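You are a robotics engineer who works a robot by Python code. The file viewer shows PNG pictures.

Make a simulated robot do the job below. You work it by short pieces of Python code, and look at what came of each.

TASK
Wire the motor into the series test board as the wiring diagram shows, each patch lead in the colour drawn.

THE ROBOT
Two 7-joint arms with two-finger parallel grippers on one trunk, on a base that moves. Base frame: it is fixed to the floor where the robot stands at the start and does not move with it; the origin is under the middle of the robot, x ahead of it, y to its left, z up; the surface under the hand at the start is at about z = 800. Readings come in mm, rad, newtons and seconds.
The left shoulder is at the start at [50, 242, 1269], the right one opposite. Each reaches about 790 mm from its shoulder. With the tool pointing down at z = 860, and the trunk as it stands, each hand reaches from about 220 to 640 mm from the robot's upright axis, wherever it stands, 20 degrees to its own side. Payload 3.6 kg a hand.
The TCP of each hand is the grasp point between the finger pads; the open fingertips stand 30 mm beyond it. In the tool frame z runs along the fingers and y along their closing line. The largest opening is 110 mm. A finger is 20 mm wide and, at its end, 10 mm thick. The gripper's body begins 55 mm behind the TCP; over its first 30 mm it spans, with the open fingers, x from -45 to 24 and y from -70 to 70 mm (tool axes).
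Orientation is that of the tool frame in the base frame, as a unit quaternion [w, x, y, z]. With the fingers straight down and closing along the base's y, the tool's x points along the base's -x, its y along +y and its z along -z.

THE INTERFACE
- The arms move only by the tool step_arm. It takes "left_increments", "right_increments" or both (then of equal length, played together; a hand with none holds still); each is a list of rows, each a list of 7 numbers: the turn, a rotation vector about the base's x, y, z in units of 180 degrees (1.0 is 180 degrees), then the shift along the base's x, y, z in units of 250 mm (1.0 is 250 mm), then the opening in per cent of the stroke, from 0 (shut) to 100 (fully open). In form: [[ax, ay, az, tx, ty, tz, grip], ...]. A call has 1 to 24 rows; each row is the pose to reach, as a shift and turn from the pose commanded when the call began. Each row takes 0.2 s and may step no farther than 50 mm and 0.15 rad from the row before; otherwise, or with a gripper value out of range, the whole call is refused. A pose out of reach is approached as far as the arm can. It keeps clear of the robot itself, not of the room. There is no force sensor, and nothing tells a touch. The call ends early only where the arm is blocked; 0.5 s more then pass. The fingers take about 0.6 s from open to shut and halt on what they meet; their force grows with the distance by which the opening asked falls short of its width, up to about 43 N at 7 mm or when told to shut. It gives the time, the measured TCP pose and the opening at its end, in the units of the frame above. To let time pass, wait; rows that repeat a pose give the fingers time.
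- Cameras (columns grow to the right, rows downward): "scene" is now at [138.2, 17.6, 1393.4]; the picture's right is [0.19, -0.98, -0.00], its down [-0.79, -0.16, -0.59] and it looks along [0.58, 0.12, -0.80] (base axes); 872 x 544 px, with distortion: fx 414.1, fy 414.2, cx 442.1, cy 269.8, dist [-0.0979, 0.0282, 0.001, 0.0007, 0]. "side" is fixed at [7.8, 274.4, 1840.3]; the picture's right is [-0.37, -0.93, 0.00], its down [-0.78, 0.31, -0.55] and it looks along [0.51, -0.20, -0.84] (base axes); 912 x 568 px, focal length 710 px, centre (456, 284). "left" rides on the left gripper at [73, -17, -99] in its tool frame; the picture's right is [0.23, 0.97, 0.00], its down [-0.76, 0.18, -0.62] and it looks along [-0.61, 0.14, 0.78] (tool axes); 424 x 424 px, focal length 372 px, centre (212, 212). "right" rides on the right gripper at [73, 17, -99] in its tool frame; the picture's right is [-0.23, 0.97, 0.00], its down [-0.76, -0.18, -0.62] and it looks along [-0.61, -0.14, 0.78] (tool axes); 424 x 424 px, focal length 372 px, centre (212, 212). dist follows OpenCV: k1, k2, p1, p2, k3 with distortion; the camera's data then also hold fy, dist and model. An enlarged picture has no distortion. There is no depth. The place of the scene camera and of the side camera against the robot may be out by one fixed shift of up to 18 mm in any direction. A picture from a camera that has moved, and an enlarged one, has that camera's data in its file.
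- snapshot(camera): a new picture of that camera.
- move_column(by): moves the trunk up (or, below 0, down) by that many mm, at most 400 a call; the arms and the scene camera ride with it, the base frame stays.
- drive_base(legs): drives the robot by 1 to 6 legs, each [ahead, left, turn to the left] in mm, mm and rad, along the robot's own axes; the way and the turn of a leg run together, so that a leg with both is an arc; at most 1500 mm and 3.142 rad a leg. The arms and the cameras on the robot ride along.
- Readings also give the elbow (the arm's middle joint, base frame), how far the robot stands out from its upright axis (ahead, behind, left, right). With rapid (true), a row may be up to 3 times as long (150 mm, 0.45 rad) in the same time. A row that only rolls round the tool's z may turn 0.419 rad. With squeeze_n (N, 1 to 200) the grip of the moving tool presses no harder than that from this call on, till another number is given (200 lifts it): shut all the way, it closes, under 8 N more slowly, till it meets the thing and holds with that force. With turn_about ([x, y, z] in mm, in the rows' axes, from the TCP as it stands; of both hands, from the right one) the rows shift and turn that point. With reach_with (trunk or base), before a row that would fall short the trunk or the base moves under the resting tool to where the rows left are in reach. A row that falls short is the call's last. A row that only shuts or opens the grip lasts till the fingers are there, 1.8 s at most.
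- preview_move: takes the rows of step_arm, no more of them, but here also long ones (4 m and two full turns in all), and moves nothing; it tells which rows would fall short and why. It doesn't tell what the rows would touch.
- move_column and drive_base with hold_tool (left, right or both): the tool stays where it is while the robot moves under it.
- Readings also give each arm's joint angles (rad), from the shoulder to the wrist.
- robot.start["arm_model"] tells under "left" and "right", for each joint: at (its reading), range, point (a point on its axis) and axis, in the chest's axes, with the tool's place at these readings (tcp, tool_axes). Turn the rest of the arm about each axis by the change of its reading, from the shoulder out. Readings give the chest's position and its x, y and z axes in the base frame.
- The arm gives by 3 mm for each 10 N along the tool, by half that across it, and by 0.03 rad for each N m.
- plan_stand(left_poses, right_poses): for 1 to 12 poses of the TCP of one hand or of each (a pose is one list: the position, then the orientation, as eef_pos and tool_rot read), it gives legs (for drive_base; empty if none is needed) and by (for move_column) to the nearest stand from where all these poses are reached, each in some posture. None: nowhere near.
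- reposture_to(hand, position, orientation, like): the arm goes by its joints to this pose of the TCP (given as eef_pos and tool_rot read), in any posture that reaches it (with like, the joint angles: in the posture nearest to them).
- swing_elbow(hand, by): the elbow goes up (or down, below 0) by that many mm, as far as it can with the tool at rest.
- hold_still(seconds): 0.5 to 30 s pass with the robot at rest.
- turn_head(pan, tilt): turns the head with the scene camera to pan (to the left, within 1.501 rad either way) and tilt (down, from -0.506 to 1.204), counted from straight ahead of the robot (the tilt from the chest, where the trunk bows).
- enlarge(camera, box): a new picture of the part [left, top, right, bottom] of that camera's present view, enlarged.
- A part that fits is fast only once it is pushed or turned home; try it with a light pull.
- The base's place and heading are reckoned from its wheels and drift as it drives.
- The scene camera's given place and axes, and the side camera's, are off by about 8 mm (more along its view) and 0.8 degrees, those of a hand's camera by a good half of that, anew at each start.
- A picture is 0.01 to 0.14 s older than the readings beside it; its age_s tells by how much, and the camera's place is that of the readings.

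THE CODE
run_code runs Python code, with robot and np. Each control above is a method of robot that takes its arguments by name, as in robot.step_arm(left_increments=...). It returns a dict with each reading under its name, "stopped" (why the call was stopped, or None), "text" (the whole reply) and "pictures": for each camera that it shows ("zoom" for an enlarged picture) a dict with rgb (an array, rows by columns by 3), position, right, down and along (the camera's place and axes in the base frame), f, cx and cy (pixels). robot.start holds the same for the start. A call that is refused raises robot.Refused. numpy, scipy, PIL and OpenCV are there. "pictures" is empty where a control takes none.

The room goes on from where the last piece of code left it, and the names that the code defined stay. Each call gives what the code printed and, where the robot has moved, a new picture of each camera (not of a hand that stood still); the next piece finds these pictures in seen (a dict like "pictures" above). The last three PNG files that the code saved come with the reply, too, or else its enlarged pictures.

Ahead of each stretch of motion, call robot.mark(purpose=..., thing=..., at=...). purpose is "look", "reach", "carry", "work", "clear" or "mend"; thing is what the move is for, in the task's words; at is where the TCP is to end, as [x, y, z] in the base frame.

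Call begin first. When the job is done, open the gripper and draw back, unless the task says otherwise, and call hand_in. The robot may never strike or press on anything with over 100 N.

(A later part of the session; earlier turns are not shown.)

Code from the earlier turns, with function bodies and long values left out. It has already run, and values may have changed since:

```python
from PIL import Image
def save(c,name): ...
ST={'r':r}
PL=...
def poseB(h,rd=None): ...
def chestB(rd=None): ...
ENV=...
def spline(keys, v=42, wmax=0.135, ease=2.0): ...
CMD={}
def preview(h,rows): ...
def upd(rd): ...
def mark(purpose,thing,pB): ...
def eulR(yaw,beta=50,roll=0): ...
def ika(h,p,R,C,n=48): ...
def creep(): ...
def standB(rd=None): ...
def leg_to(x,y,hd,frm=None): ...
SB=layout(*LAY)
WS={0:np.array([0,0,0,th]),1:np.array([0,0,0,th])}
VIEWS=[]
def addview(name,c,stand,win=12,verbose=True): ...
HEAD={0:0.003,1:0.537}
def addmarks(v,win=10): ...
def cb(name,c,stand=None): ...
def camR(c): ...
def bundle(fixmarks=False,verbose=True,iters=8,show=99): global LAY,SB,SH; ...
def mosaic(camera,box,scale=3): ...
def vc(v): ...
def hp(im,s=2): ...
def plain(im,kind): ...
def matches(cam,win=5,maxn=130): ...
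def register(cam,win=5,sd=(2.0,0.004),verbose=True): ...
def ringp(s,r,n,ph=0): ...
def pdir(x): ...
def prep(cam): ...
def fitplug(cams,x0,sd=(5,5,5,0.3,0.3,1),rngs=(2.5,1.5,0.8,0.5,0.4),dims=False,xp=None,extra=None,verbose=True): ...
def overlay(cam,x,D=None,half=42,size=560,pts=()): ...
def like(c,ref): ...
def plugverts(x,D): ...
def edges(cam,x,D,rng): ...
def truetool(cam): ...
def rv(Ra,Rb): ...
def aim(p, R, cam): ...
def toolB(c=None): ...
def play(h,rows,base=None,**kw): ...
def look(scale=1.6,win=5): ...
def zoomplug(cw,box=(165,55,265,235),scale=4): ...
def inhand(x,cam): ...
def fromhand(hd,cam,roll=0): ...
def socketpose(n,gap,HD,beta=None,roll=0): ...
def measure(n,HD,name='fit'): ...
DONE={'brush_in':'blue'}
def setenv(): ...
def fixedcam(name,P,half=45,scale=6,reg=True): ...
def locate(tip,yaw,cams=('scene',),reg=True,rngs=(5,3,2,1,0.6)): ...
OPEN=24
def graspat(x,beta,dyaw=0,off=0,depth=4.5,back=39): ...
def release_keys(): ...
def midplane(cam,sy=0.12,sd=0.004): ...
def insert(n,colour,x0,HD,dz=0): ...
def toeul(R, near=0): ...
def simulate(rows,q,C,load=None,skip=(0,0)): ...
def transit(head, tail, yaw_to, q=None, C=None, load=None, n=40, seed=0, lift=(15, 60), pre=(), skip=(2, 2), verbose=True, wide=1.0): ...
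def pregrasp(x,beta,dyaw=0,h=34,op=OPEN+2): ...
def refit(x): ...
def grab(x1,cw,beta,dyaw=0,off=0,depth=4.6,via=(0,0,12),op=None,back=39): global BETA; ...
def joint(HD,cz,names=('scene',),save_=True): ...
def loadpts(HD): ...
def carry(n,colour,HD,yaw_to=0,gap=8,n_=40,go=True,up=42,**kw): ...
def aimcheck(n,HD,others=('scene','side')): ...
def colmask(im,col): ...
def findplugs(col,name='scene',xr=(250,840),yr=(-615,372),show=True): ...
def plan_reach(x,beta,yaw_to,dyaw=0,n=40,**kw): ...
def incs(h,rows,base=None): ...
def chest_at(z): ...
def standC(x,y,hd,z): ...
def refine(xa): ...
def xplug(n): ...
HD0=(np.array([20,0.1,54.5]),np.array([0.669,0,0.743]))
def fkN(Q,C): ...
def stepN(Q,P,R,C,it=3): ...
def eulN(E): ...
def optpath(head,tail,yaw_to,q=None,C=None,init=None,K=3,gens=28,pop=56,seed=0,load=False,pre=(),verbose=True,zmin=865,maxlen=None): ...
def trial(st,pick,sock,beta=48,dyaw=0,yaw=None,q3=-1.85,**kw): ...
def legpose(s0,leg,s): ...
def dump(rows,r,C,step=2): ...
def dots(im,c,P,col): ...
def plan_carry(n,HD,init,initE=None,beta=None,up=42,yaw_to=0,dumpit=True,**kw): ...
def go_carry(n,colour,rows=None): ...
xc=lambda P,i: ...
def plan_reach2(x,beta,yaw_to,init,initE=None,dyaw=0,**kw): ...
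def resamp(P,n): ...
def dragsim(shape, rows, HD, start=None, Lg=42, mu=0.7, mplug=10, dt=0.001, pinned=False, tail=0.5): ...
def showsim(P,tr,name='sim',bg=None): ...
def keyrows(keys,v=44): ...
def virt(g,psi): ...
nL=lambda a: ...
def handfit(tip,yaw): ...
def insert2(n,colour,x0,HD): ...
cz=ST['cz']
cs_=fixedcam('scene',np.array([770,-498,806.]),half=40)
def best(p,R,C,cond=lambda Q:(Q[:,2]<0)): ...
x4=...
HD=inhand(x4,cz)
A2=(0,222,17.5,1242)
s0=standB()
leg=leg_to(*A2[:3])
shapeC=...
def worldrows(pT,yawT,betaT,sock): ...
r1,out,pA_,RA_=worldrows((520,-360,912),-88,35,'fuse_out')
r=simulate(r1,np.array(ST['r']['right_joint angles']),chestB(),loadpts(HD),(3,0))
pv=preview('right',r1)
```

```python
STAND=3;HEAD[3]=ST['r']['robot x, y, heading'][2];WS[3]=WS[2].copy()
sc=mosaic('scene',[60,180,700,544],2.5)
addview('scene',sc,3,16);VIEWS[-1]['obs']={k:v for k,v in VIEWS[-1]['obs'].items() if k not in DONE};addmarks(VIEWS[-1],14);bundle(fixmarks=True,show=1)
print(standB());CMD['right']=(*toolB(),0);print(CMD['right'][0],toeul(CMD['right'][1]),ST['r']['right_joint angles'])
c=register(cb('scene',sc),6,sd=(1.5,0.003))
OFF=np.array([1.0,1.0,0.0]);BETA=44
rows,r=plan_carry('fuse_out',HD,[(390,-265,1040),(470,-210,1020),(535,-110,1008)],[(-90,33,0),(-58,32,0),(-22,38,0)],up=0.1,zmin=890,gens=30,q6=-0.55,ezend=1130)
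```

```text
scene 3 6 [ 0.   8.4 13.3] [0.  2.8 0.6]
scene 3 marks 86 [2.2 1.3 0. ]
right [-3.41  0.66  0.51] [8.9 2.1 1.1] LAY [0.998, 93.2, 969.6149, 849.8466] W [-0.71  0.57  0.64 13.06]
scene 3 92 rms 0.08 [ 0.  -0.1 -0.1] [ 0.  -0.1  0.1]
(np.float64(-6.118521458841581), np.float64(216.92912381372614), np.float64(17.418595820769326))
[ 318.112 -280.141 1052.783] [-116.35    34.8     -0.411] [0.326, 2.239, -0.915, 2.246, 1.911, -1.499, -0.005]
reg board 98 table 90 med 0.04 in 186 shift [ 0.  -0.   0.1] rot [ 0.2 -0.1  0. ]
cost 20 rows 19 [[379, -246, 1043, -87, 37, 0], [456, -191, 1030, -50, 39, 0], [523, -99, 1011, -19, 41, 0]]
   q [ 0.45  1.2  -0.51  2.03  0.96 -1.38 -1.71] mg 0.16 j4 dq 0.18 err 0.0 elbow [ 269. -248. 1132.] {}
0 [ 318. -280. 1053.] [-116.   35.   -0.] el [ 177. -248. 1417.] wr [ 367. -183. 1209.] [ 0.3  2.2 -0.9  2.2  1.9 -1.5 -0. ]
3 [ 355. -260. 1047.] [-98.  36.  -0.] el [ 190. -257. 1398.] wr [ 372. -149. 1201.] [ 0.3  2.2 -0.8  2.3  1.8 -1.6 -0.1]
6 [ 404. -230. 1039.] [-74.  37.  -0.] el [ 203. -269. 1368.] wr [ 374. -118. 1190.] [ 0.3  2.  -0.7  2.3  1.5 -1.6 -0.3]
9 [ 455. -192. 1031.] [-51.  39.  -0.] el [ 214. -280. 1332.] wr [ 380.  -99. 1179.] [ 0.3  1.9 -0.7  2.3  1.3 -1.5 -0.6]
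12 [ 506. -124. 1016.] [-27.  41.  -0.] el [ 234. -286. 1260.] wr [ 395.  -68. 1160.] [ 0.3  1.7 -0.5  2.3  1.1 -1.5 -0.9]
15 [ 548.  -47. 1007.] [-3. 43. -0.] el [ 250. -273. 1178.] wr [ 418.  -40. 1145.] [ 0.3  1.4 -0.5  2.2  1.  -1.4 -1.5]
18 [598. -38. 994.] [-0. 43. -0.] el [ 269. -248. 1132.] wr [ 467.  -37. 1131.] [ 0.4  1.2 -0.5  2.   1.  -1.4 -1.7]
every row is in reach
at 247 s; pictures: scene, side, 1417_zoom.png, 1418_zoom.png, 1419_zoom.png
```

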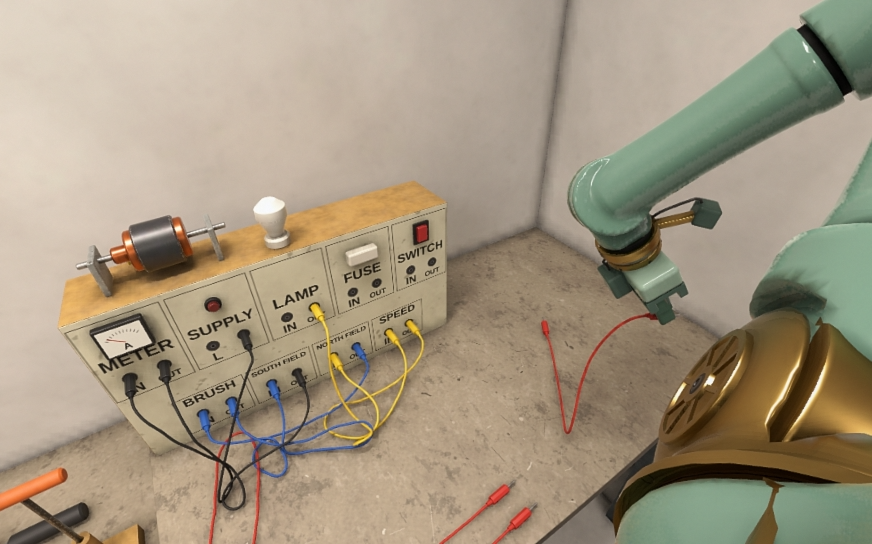

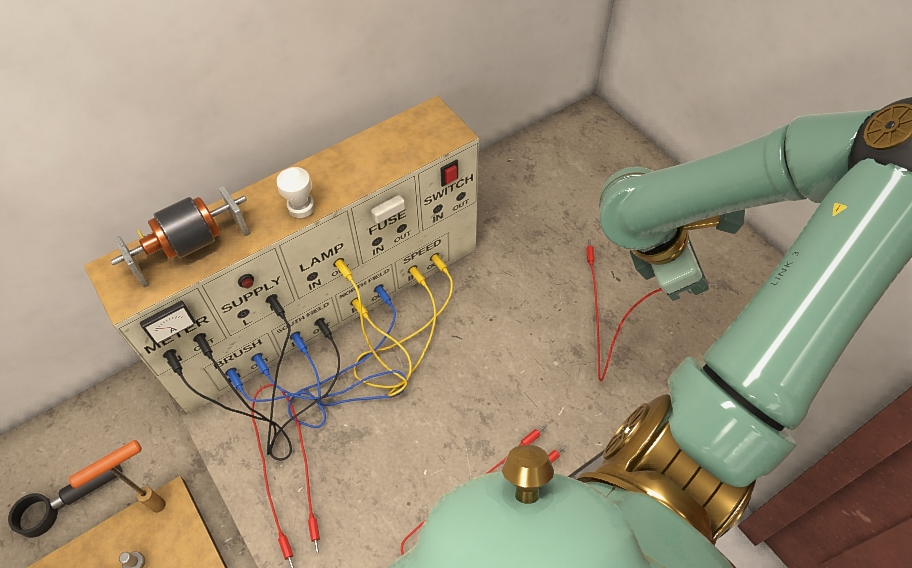

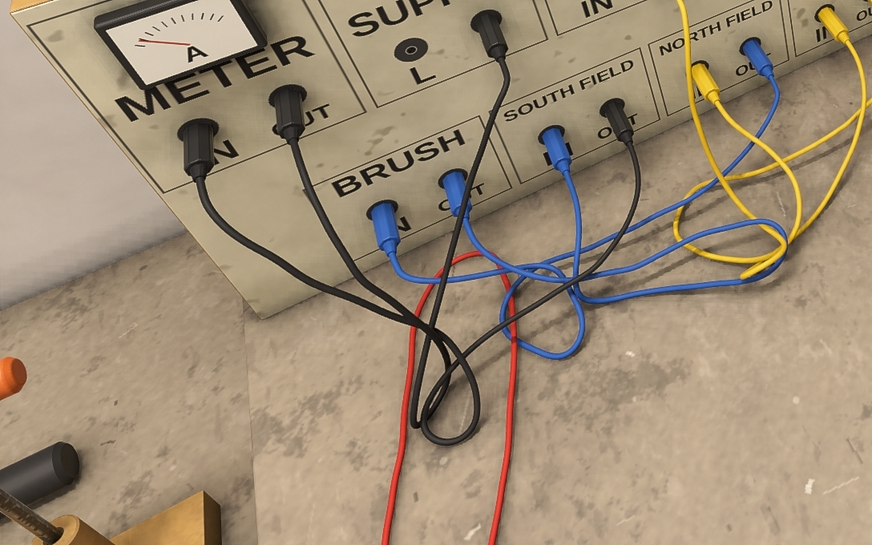

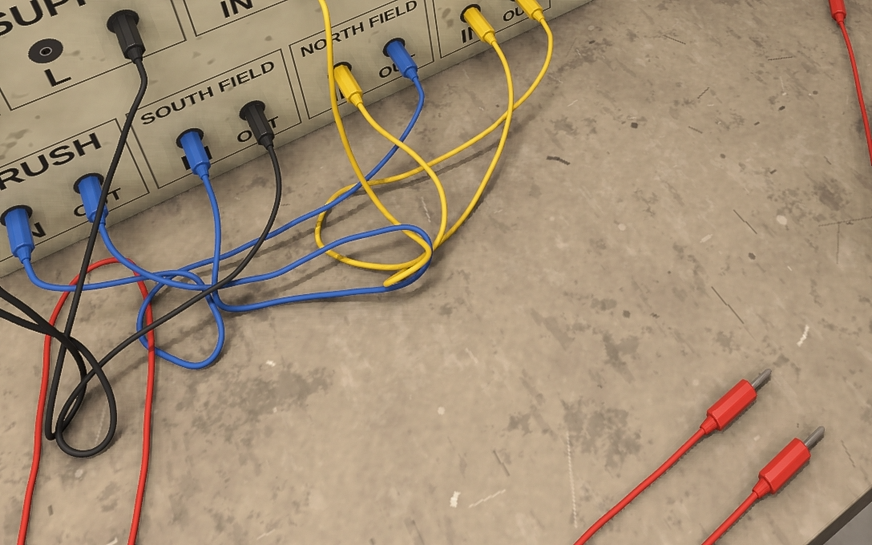

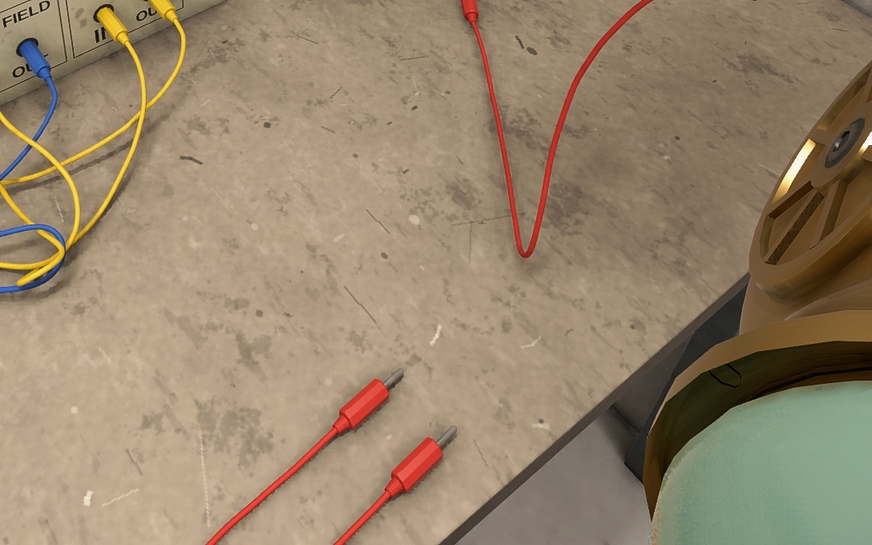

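```python
if go_carry('fuse_out','red'):
    x0,xa=aimcheck('fuse_out',HD)
```

```text
t 251.0 right at [597.5 -38.1 993.4] track [-0.2 -0.6 -0.1] [-1.  1.  3.] w 10.8 q [0.46, 1.23, -0.55, 2.04, 0.95, -1.34, -1.7] elbow [ 268. -251. 1141.]
reg board 81 table 21 med 0.03 in 100 shift [-2.5 -0.3 -1.2] rot [ 2.3  0.8 -0. ]
plug tip [645.91 -38.14 968.32] yaw/pitch/roll [-0.2 -0.8  1. ] n 100/114 med 0.077 sd [0.12 0.09 0.44]
expected [646.1  -37.84 968.55] [ 0.1 -0.1] to socket [10.4  -0.7   1.06] true-cmd [-3.4 -0.4 -1. ]
reg board 75 table 63 med 0.03 in 138 shift [ 0.2 -0.2  0.2] rot [0.2 0.1 0.1]
at 251 s; pictures: scene, right, side, aim.png
```

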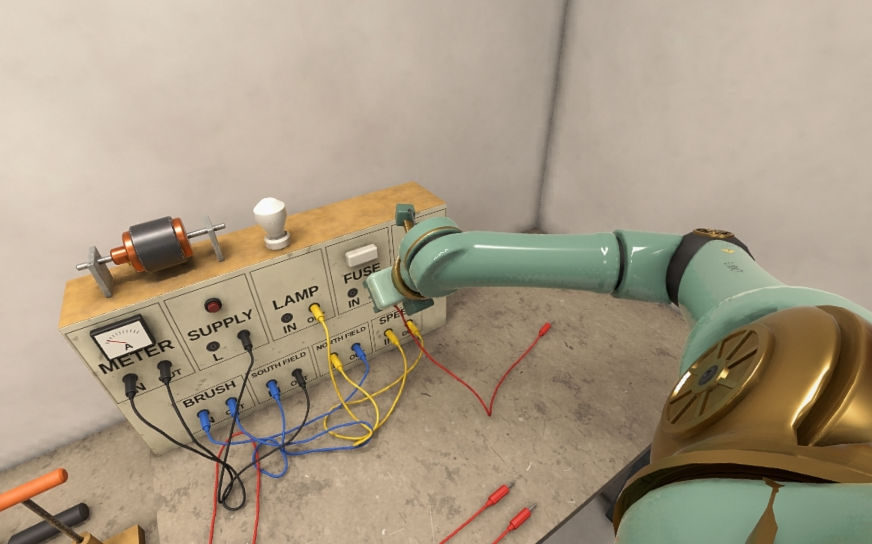

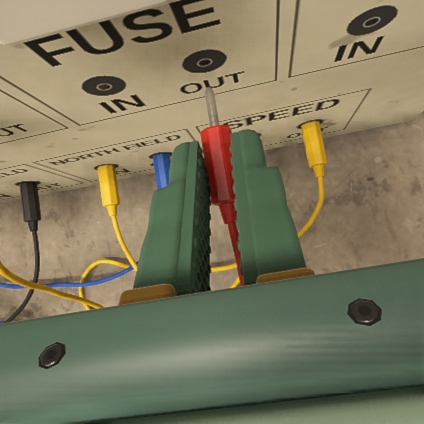

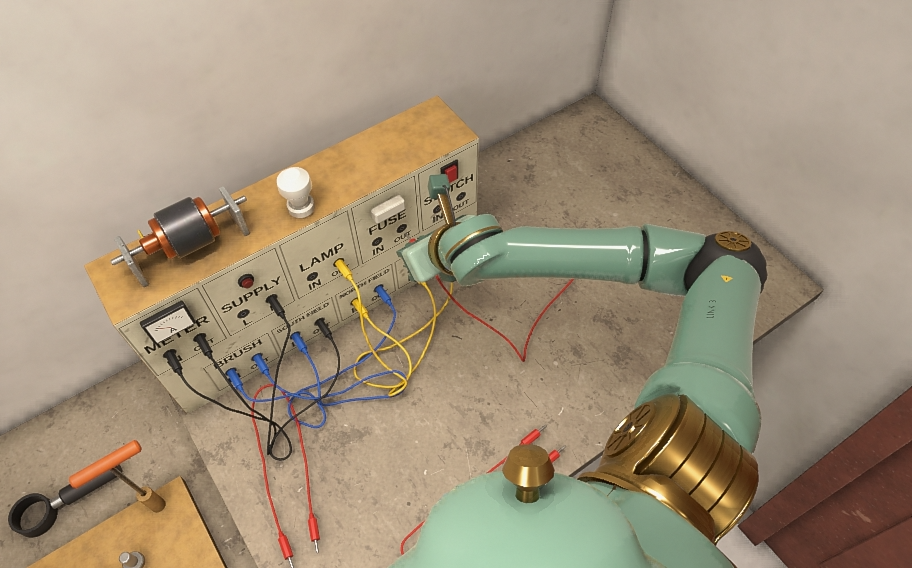

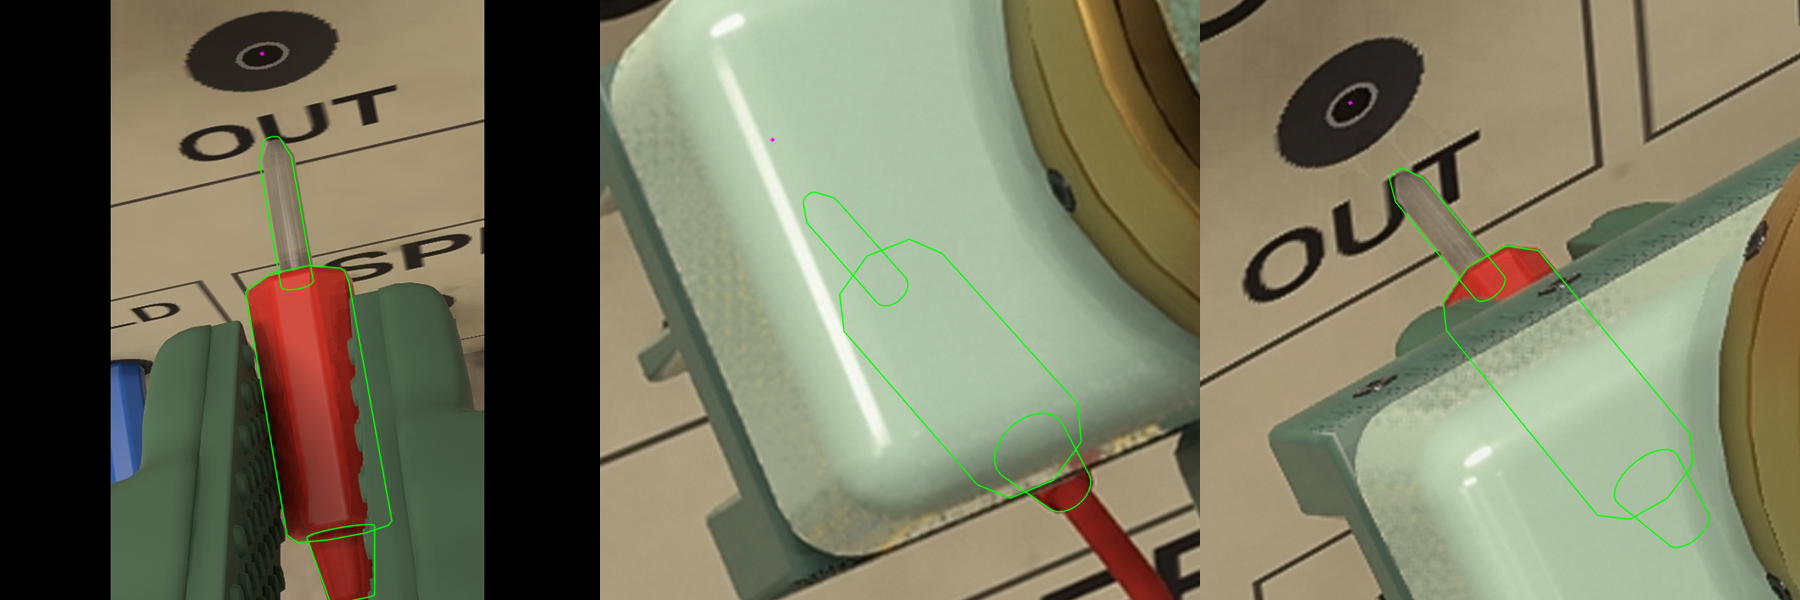

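```python
x0=(x0+xa)/2;x0[1]=-38.05;HD=inhand(x0,ST['cs'][0])
ok=insert2('fuse_out','red',x0,HD)
F=findplugs('red',xr=(400,650),yr=(-500,-200),show=False)
if ok and F: x=locate(*F[0])
```

```text
{'body': (24.2, 'switch'), 'cam': (49.1, 'switch'), 'finger': (16.8, 'fuse')}
t 252.3 right at [613.  -38.8 993.8] track [-1.2 -0.8 -0.9] [2. 3. 2.] w 10.8 q [0.51, 1.18, -0.56, 1.96, 0.97, -1.35, -1.76] elbow [ 278. -242. 1134.]
reg board 67 table 15 med 0.04 in 80 shift [-1.3  0.7 -0.2] rot [-1.2  1.2 -0.9]
entered: depth 6.1 (by plug 6.1) side 0.1 up 0.0
t 254.0 right at [625.  -37.3 993. ] track [-0.4  0.8 -1.7] [-0.  8.  4.] w 10.8 q [0.55, 1.16, -0.56, 1.92, 0.98, -1.35, -1.8] elbow [ 284. -234. 1128.]
reg board 57 table 13 med 0.03 in 68 shift [-0.9 -1.3  0.4] rot [ 1.   1.7 -1. ]
after pull: depth 18.30 (by plug 18.38) side 0.1 up -0.4
red [ 534. -366.] -76 2167
reg board 35 table 76 med 0.03 in 111 shift [ 0.  -0.2  0.1] rot [ 0.2 -0.1  0. ]
plug tip [ 533.33 -366.53  805.99] yaw/pitch/roll [-78.8  -0.1  -3. ] n 125/137 med 0.047 sd [0.16 0.25 0.2 ]
at 254 s; pictures: scene, right, side, ins.png, loc.png
```

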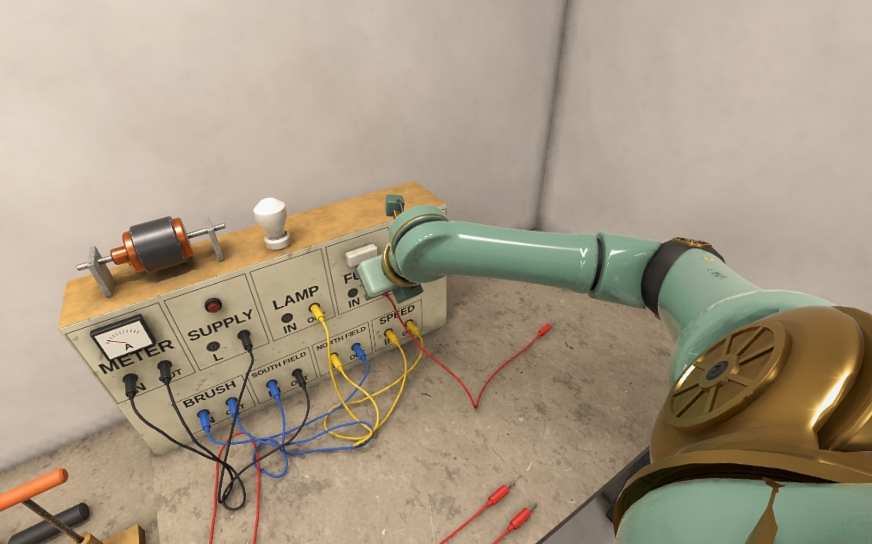

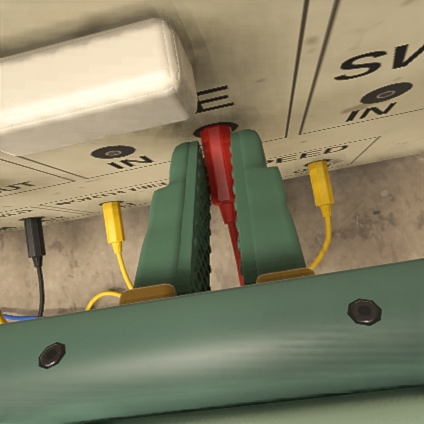

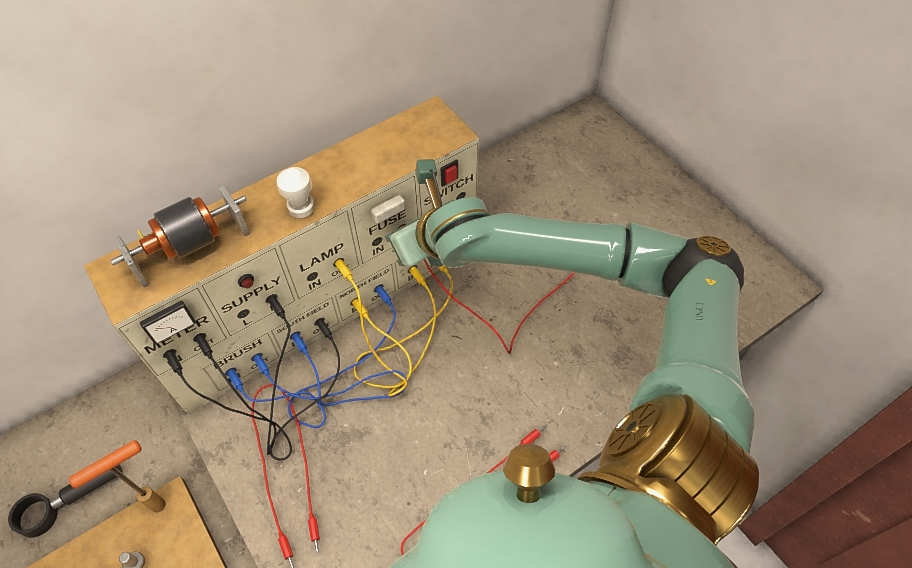

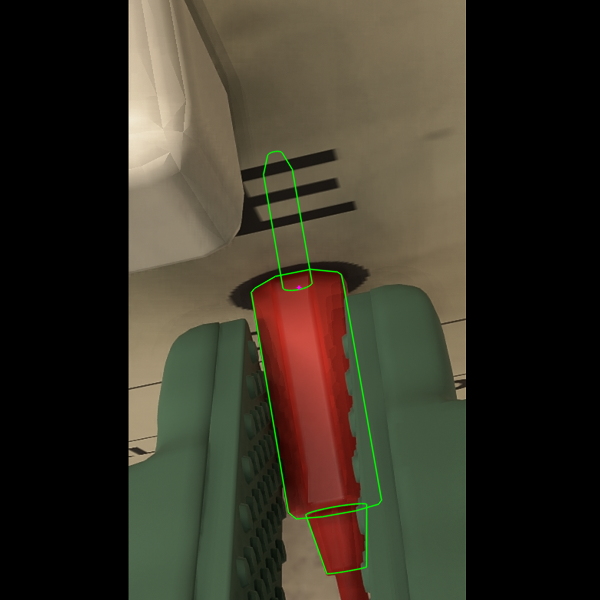

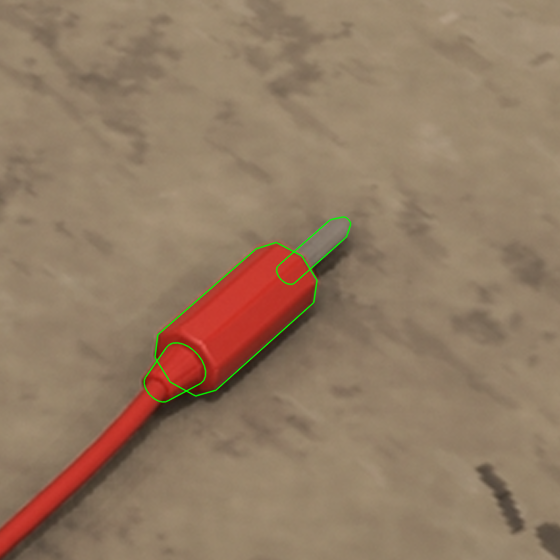

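```python
ENV['hang_r1']=((555,-85,890),(615,-30,975));ENV['hang_r2']=((470,-155,800),(560,-85,885))
rows,pg,r=plan_reach2(x,48,np.degrees(x[3]),[(545,-110,1020),(520,-210,980),(515,-280,925)],[(-20,42,0),(-45,42,0),(-68,45,0)],zmin=890,gens=28,q6=-0.55)
print(preview('right',rows+[(pg,rows[-1][1],OPEN)]))
```

```text
cost 15 rows 16 [[570, -114, 1015, -24, 45, 0], [536, -210, 973, -45, 46, 0], [526, -274, 920, -67, 47, 0]]
   q [ 0.27  1.2  -0.6   1.47  0.93 -1.74 -0.56] mg 0.40 j4 dq 0.18 err 0.1 elbow [ 249. -251. 1120.] {'finger': (14.9, 'hang_r1', 5)}
0 [626. -38. 995.] [-0. 43. -0.] el [ 284. -235. 1128.] wr [ 496.  -38. 1133.] [ 0.5  1.2 -0.6  1.9  1.  -1.3 -1.8]
3 [ 594.  -45. 1024.] [-3. 44. -0.] el [ 270. -256. 1158.] wr [ 463.  -39. 1162.] [ 0.5  1.3 -0.5  2.1  1.  -1.4 -1.6]
6 [ 566. -123. 1013.] [-26.  45.  -0.] el [ 251. -274. 1191.] wr [ 445.  -63. 1147.] [ 0.4  1.4 -0.5  2.1  1.  -1.6 -1.1]
9 [ 533. -224.  963.] [-49.  46.   0.] el [ 240. -283. 1220.] wr [ 443. -120. 1094.] [ 0.2  1.5 -0.6  2.   1.  -1.6 -0.7]
12 [ 524. -284.  912.] [-72.  48.   0.] el [ 245. -269. 1159.] wr [ 481. -150. 1040.] [ 0.2  1.3 -0.6  1.7  1.  -1.8 -0.5]
15 [ 522. -308.  863.] [-79.  48.  -0.] el [ 249. -251. 1120.] wr [ 494. -169.  990.] [ 0.3  1.2 -0.6  1.5  0.9 -1.7 -0.6]
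at grasp [ 0.29  1.12 -0.64  1.34  0.83 -1.64 -0.61] 0.0 {'body': (20.8, 'hang_r2'), 'cam': (134.1, 'hang_r2'), 'finger': (1.5, 'table'), 'upper': (237.0, 'table'), 'fore': (18.9, 'hang_r2')}
every row is in reach
every row is in reach
at 254 s; pictures: scene, side
```

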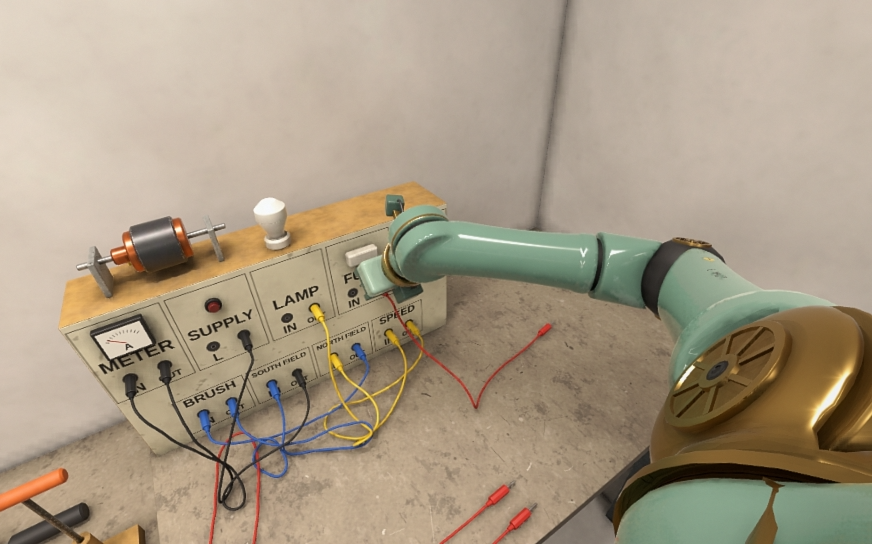

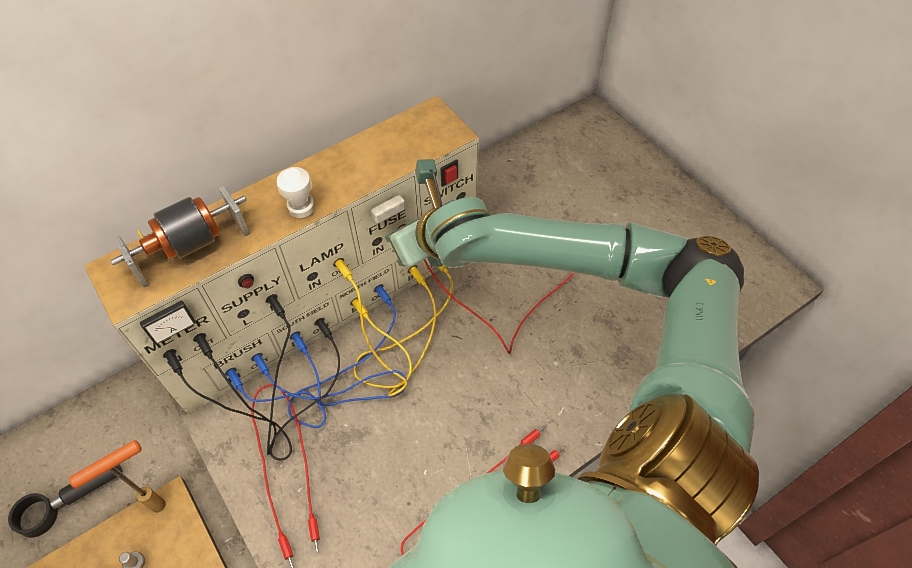

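```python
mark('reach','free plug of the red patch lead',pg)
if play('right',rows):
    x1,qq,cw=refit(x)
    if qq>90 and np.linalg.norm(x1[:2]-x[:2])<4:
        HD=grab(x1,cw,48,depth=4.6)
        if HD is not None: HD=joint(HD,ST['cz'])
```

```text
t 257.5 right at [ 521.8 -307.9  862. ] track [ 0.1 -0.4 -1. ] [-1.  3. -1.] w 28.0 q [0.29, 1.2, -0.63, 1.46, 0.93, -1.74, -0.56] elbow [ 250. -250. 1122.]
reg board 0 table 47 med 0.02 in 47 shift [ 0.1  0.9 -0.5] rot [ 0.4 -1.5 -1.3]
plug tip [ 533.32 -366.58  806.  ] yaw/pitch/roll [-79.   -0.1   0.3] n 136/151 med 0.041 sd [0.07 0.09 0.14]
true-cmd [ 0.4  1.1 -1.2]
t 259.4 right at [ 522.9 -314.7  830.2] track [ 0.2 -0.1  0.1] [-1.  3.  0.] w 10.9 q [0.3, 1.13, -0.66, 1.34, 0.84, -1.63, -0.61] elbow [ 250. -239. 1100.]
reg board 0 table 31 med 0.03 in 29 shift [-0.1 -0.3 -0.4] rot [-0.1 -2.1 -0.3]
off [-0.  -1.   1.3] lowest 802.7
plug tip [ 533.65 -366.49  806.  ] yaw/pitch/roll [-78.2  -0.1  -0.1] n 75/84 med 0.037 sd [0.09 0.08 0.1 ]
plug tip [ 533.44 -366.62  806.  ] yaw/pitch/roll [-78.6   0.3  -0.5] n 58/75 med 0.092 sd [0.12 0.16 0.62]
plug tip [ 533.41 -366.56  805.99] yaw/pitch/roll [-78.6  -0.   -0.3] n 51/72 med 0.101 sd [0.1  0.11 0.24]
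flat True (array([17.627, -0.169, 55.7  ]), array([ 0.669, -0.005,  0.743]))
reg board 101 table 59 med 0.04 in 159 shift [-0.  -0.2  0.1] rot [ 0.3 -0.2  0.1]
plug tip [ 533.48 -366.57  805.82] yaw/pitch/roll [-78.5  -0.2  -0.5] n 65/84 med 0.086 sd [0.1  0.12 0.4 ]
(array([17.519, -0.235, 55.833]), array([ 0.667, -0.007,  0.745]))
at 259 s; pictures: scene, right, side, pre.png, fit.png, joint.png
```

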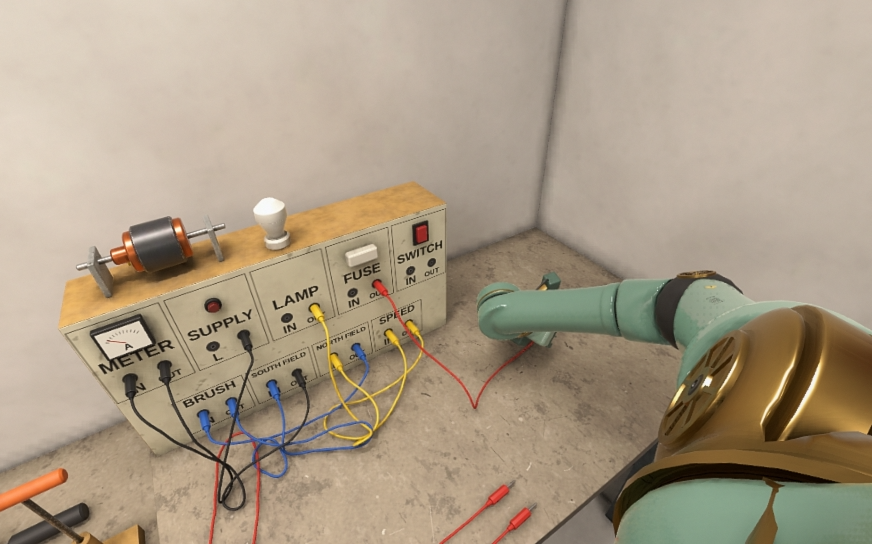

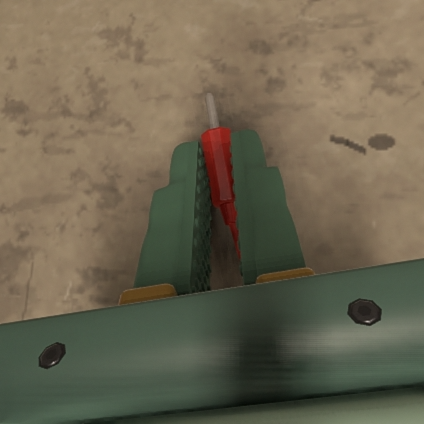

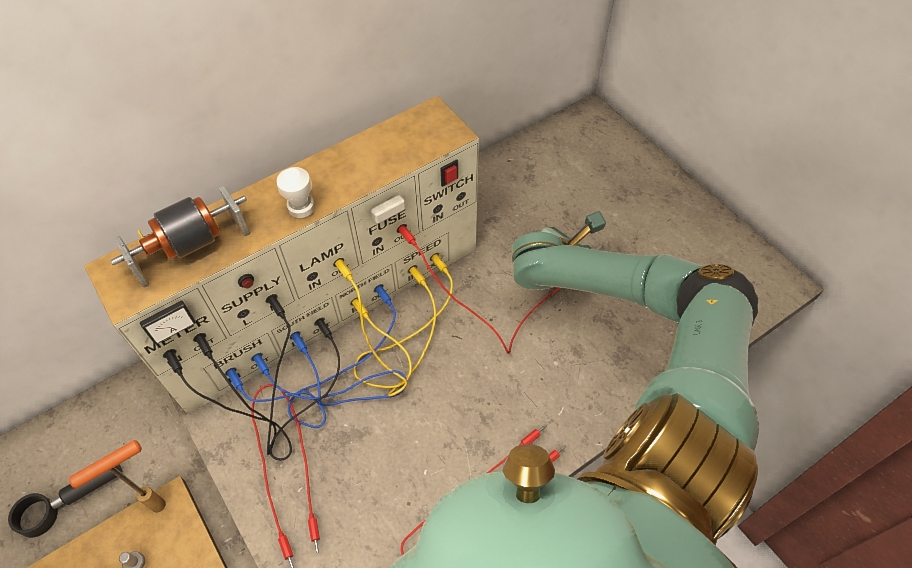

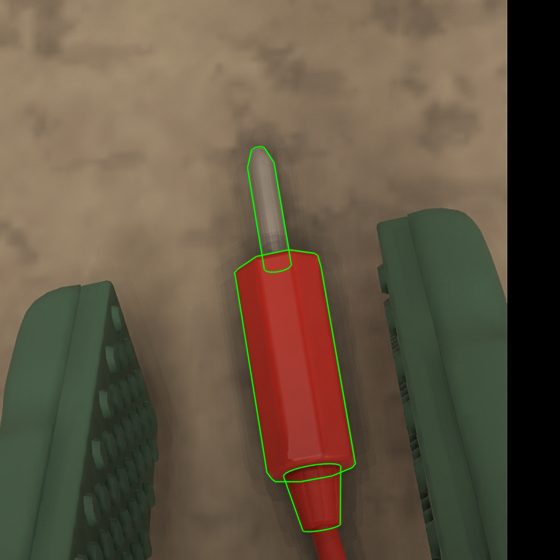

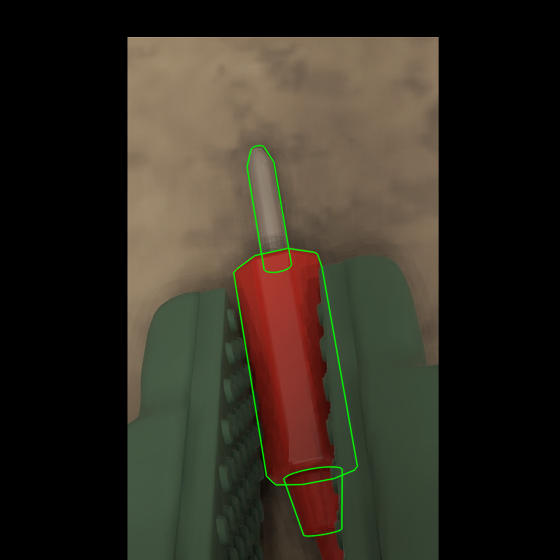

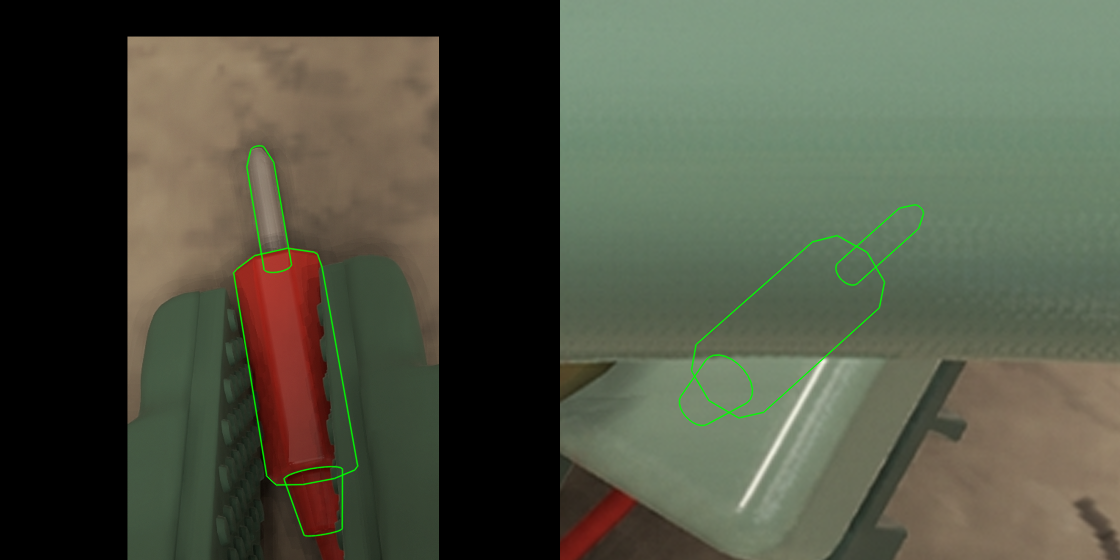

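```python
del ENV['hang_r2'];ENV['hang_r1']=((570,-65,870),(615,-30,975))
OFF=np.array([3.0,0.5,0.5])
rows,r=plan_carry('sw_in',HD,[(524,-275,925),(535,-205,970),(550,-135,995)],[(-66,47,0),(-43,47,0),(-16,48,0)],zmin=890,gens=28,q6=-0.55,ezend=1120,xcost=lambda P,i:0.05*np.clip(P[:,2]-1003,0,None))
if r and min(v[0] for v in r['cl'].values())>8 and preview('right',rows).startswith('every'):
    if go_carry('sw_in','red'):
        x0,xa=aimcheck('sw_in',HD)
```

```text
cost 17 rows 16 [[550, -262, 920, -68, 57, -3], [597, -215, 915, -49, 59, -5], [590, -177, 932, -24, 56, -5]]
   q [ 0.49  1.5  -0.76  2.    0.76 -0.94 -1.62] mg 0.39 j4 dq 0.15 err 0.1 elbow [ 247. -279. 1214.] {'body': (21.5, 'hang_r1', 10), 'fore': (27.4, 'hang_r1', 5)}
0 [ 523. -315.  839.] [-79.  48.  -0.] el [ 252. -243. 1108.] wr [ 495. -176.  966.] [ 0.3  1.1 -0.7  1.4  0.9 -1.7 -0.6]
3 [ 545. -270.  918.] [-70.  56.  -2.] el [ 258. -250. 1126.] wr [ 495. -120. 1024.] [ 0.3  1.2 -0.6  1.6  0.9 -2.  -0.6]
6 [ 597. -212.  915.] [-47.  59.  -5.] el [ 269. -239. 1118.] wr [ 492.  -87. 1014.] [ 0.5  1.2 -0.8  1.7  0.6 -1.7 -0.9]
9 [ 590. -176.  932.] [-23.  56.  -5.] el [ 252. -269. 1172.] wr [ 449. -105. 1039.] [ 0.4  1.4 -0.8  1.9  0.5 -1.3 -1.1]
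12 [ 566. -108. 1000.] [-2. 49. -0.] el [ 234. -286. 1246.] wr [ 423. -103. 1125.] [ 0.4  1.6 -0.8  2.1  0.7 -0.9 -1.4]
15 [ 598. -104.  994.] [-0. 48.  0.] el [ 247. -279. 1214.] wr [ 457. -103. 1121.] [ 0.5  1.5 -0.8  2.   0.8 -0.9 -1.6]
every row is in reach
t 262.9 right at [ 600.  -103.2  993.3] track [ 1.8  0.6 -0.9] [ 4. -0. -2.] w 10.9 q [0.47, 1.5, -0.74, 2.0, 0.76, -0.94, -1.62] elbow [ 246. -280. 1213.]
reg board 60 table 31 med 0.04 in 88 shift [-2.3 -0.7  0.3] rot [2.5 2.  1.1]
plug tip [ 650.15 -103.74  969.49] yaw/pitch/roll [-0.4 -0.5  2.4] n 88/110 med 0.052 sd [0.15 0.09 0.42]
expected [ 650.16 -103.5   969.66] [-0.1 -0.1] to socket [ 6.34 -0.92 -0.05] true-cmd [-1.3  0.4 -0.4]
reg board 82 table 78 med 0.03 in 160 shift [-0.1 -0.2  0. ] rot [ 0.1 -0.2  0.2]
at 263 s; pictures: scene, right, side, aim.png
```

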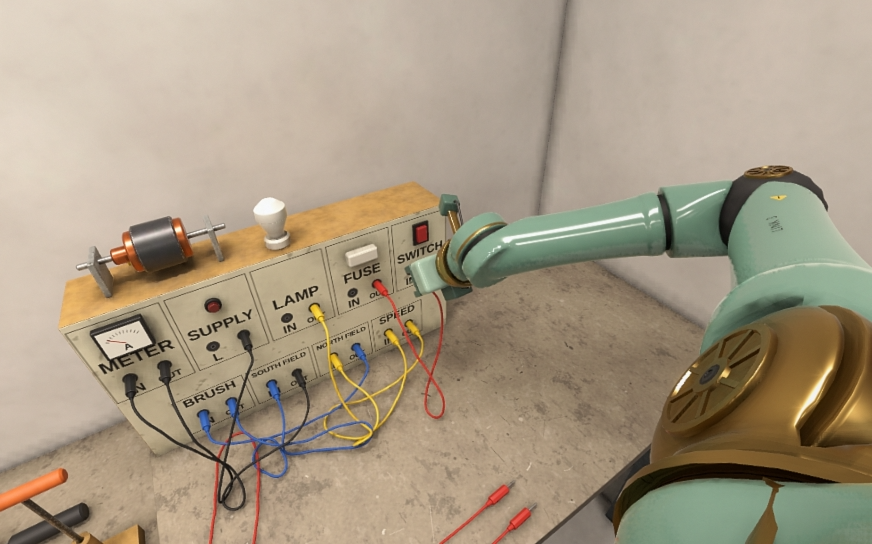

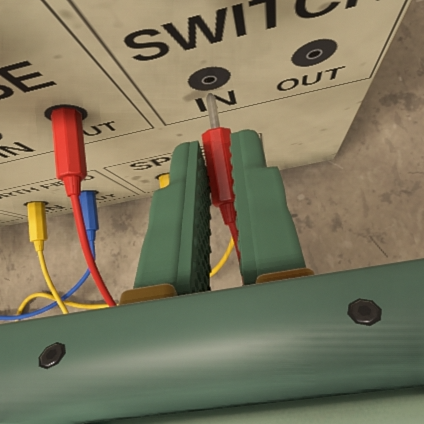

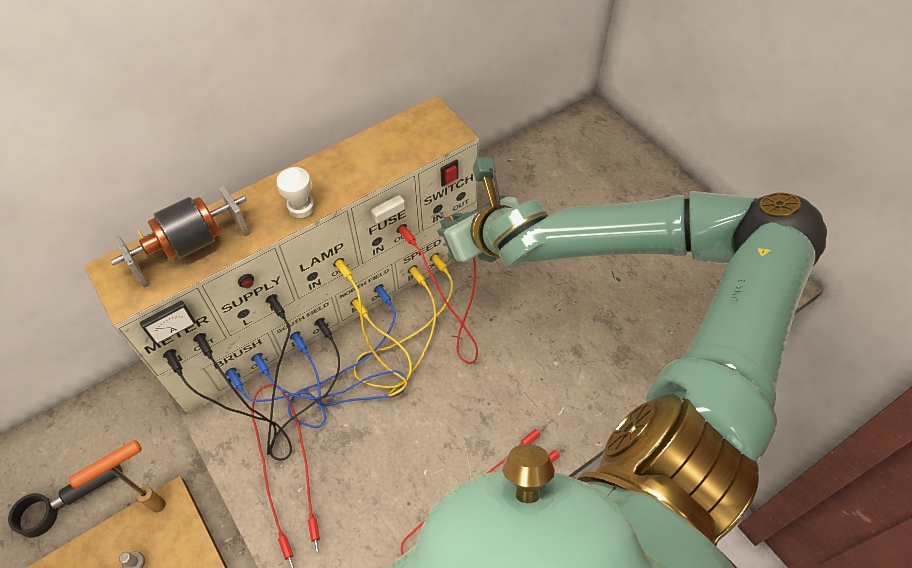

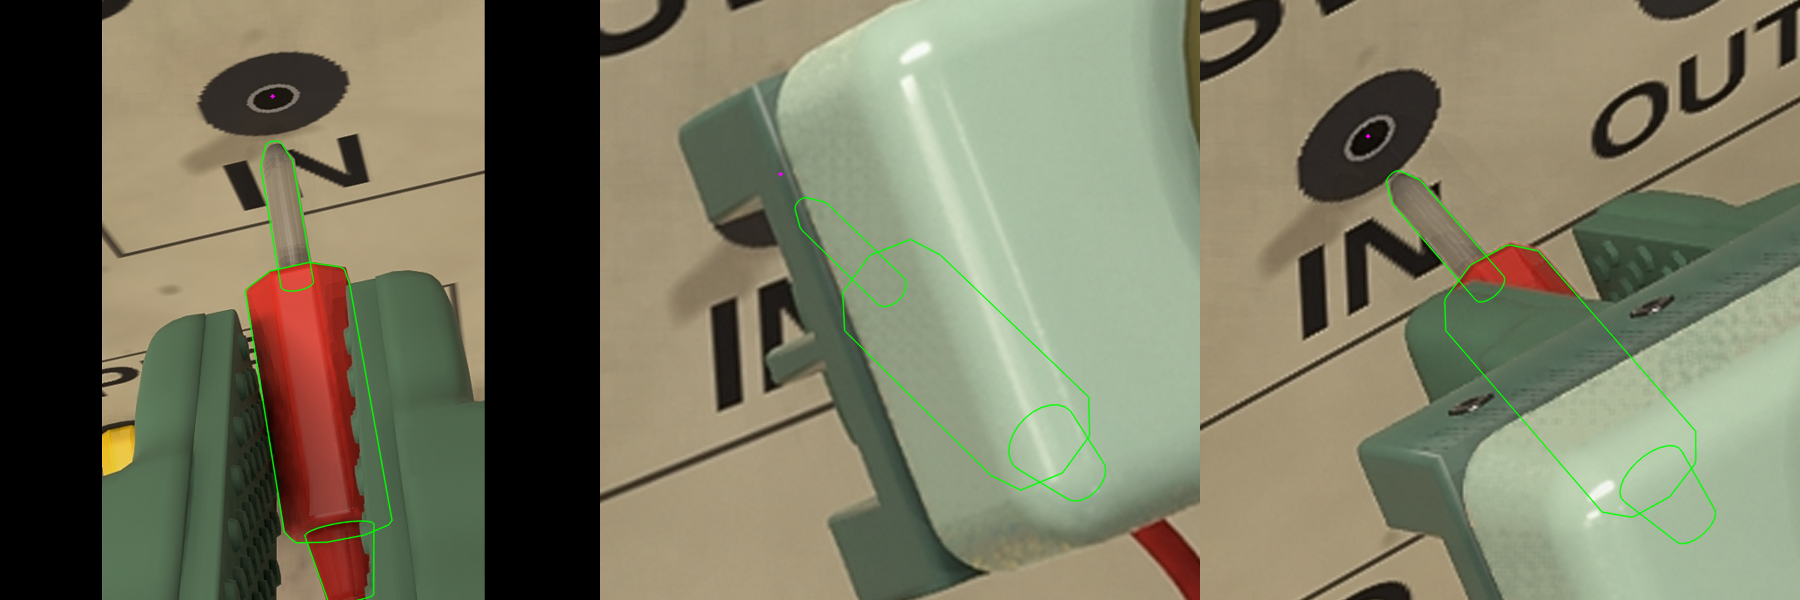

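```python
SW_BIG=ENV['switch'];ENV['switch']=((641,-145,1008),(657,-108,1062))
x0[1]=-103.72;HD=inhand(x0,ST['cs'][0])
ok=insert2('sw_in','red',x0,HD)
ENV['hang_r1']=((565,-115,850),(615,-30,975))
xF2=locate(np.array(PL['RF2'][:2]),-85);im1=np.array(Image.open('loc.png'))
xF1=locate(np.array(PL['RF1'][:2]),-85);save(np.hstack([im1,np.array(Image.open('loc.png'))]),'loc')
```

```text
{'body': (35.6, 'fuse'), 'cam': (57.3, 'switch'), 'finger': (13.8, 'switch')}
t 264.0 right at [ 611.  -104.3  993.9] track [ 0.4  0.2 -0.3] [ 6.  2. -0.] w 10.9 q [0.49, 1.46, -0.73, 1.95, 0.8, -0.94, -1.69] elbow [ 250. -278. 1206.]
reg board 52 table 22 med 0.05 in 72 shift [-1.6 -0.2 -0.4] rot [ 1.1 -0.9 -0.1]
entered: depth 5.6 (by plug 5.8) side -0.1 up 0.0
t 265.8 right at [ 622.6 -104.3  993.6] track [ 0.8  0.2 -0.6] [ 3. -1. -0.] w 10.9 q [0.52, 1.42, -0.72, 1.9, 0.82, -0.95, -1.74] elbow [ 259. -272. 1196.]
reg board 40 table 19 med 0.05 in 58 shift [-0.6 -0.1 -0.4] rot [ 0.8 -0.6 -0.7]
after pull: depth 18.28 (by plug 18.40) side -0.1 up -0.2
reg board 11 table 97 med 0.03 in 106 shift [ 0.  -0.1  0.1] rot [ 0.1 -0.1 -0. ]
plug tip [283.85 -78.94 806.  ] yaw/pitch/roll [-85.7  -0.3   3.5] n 94/110 med 0.032 sd [0.09 0.14 0.2 ]
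reg board 20 table 95 med 0.03 in 114 shift [ 0.  -0.2  0.2] rot [0.3 0.  0.1]
plug tip [325.58 -75.83 806.  ] yaw/pitch/roll [-85.6   0.1  -2.7] n 168/179 med 0.030 sd [0.08 0.13 0.2 ]
at 266 s; pictures: scene, right, side, ins.png, loc.png
```

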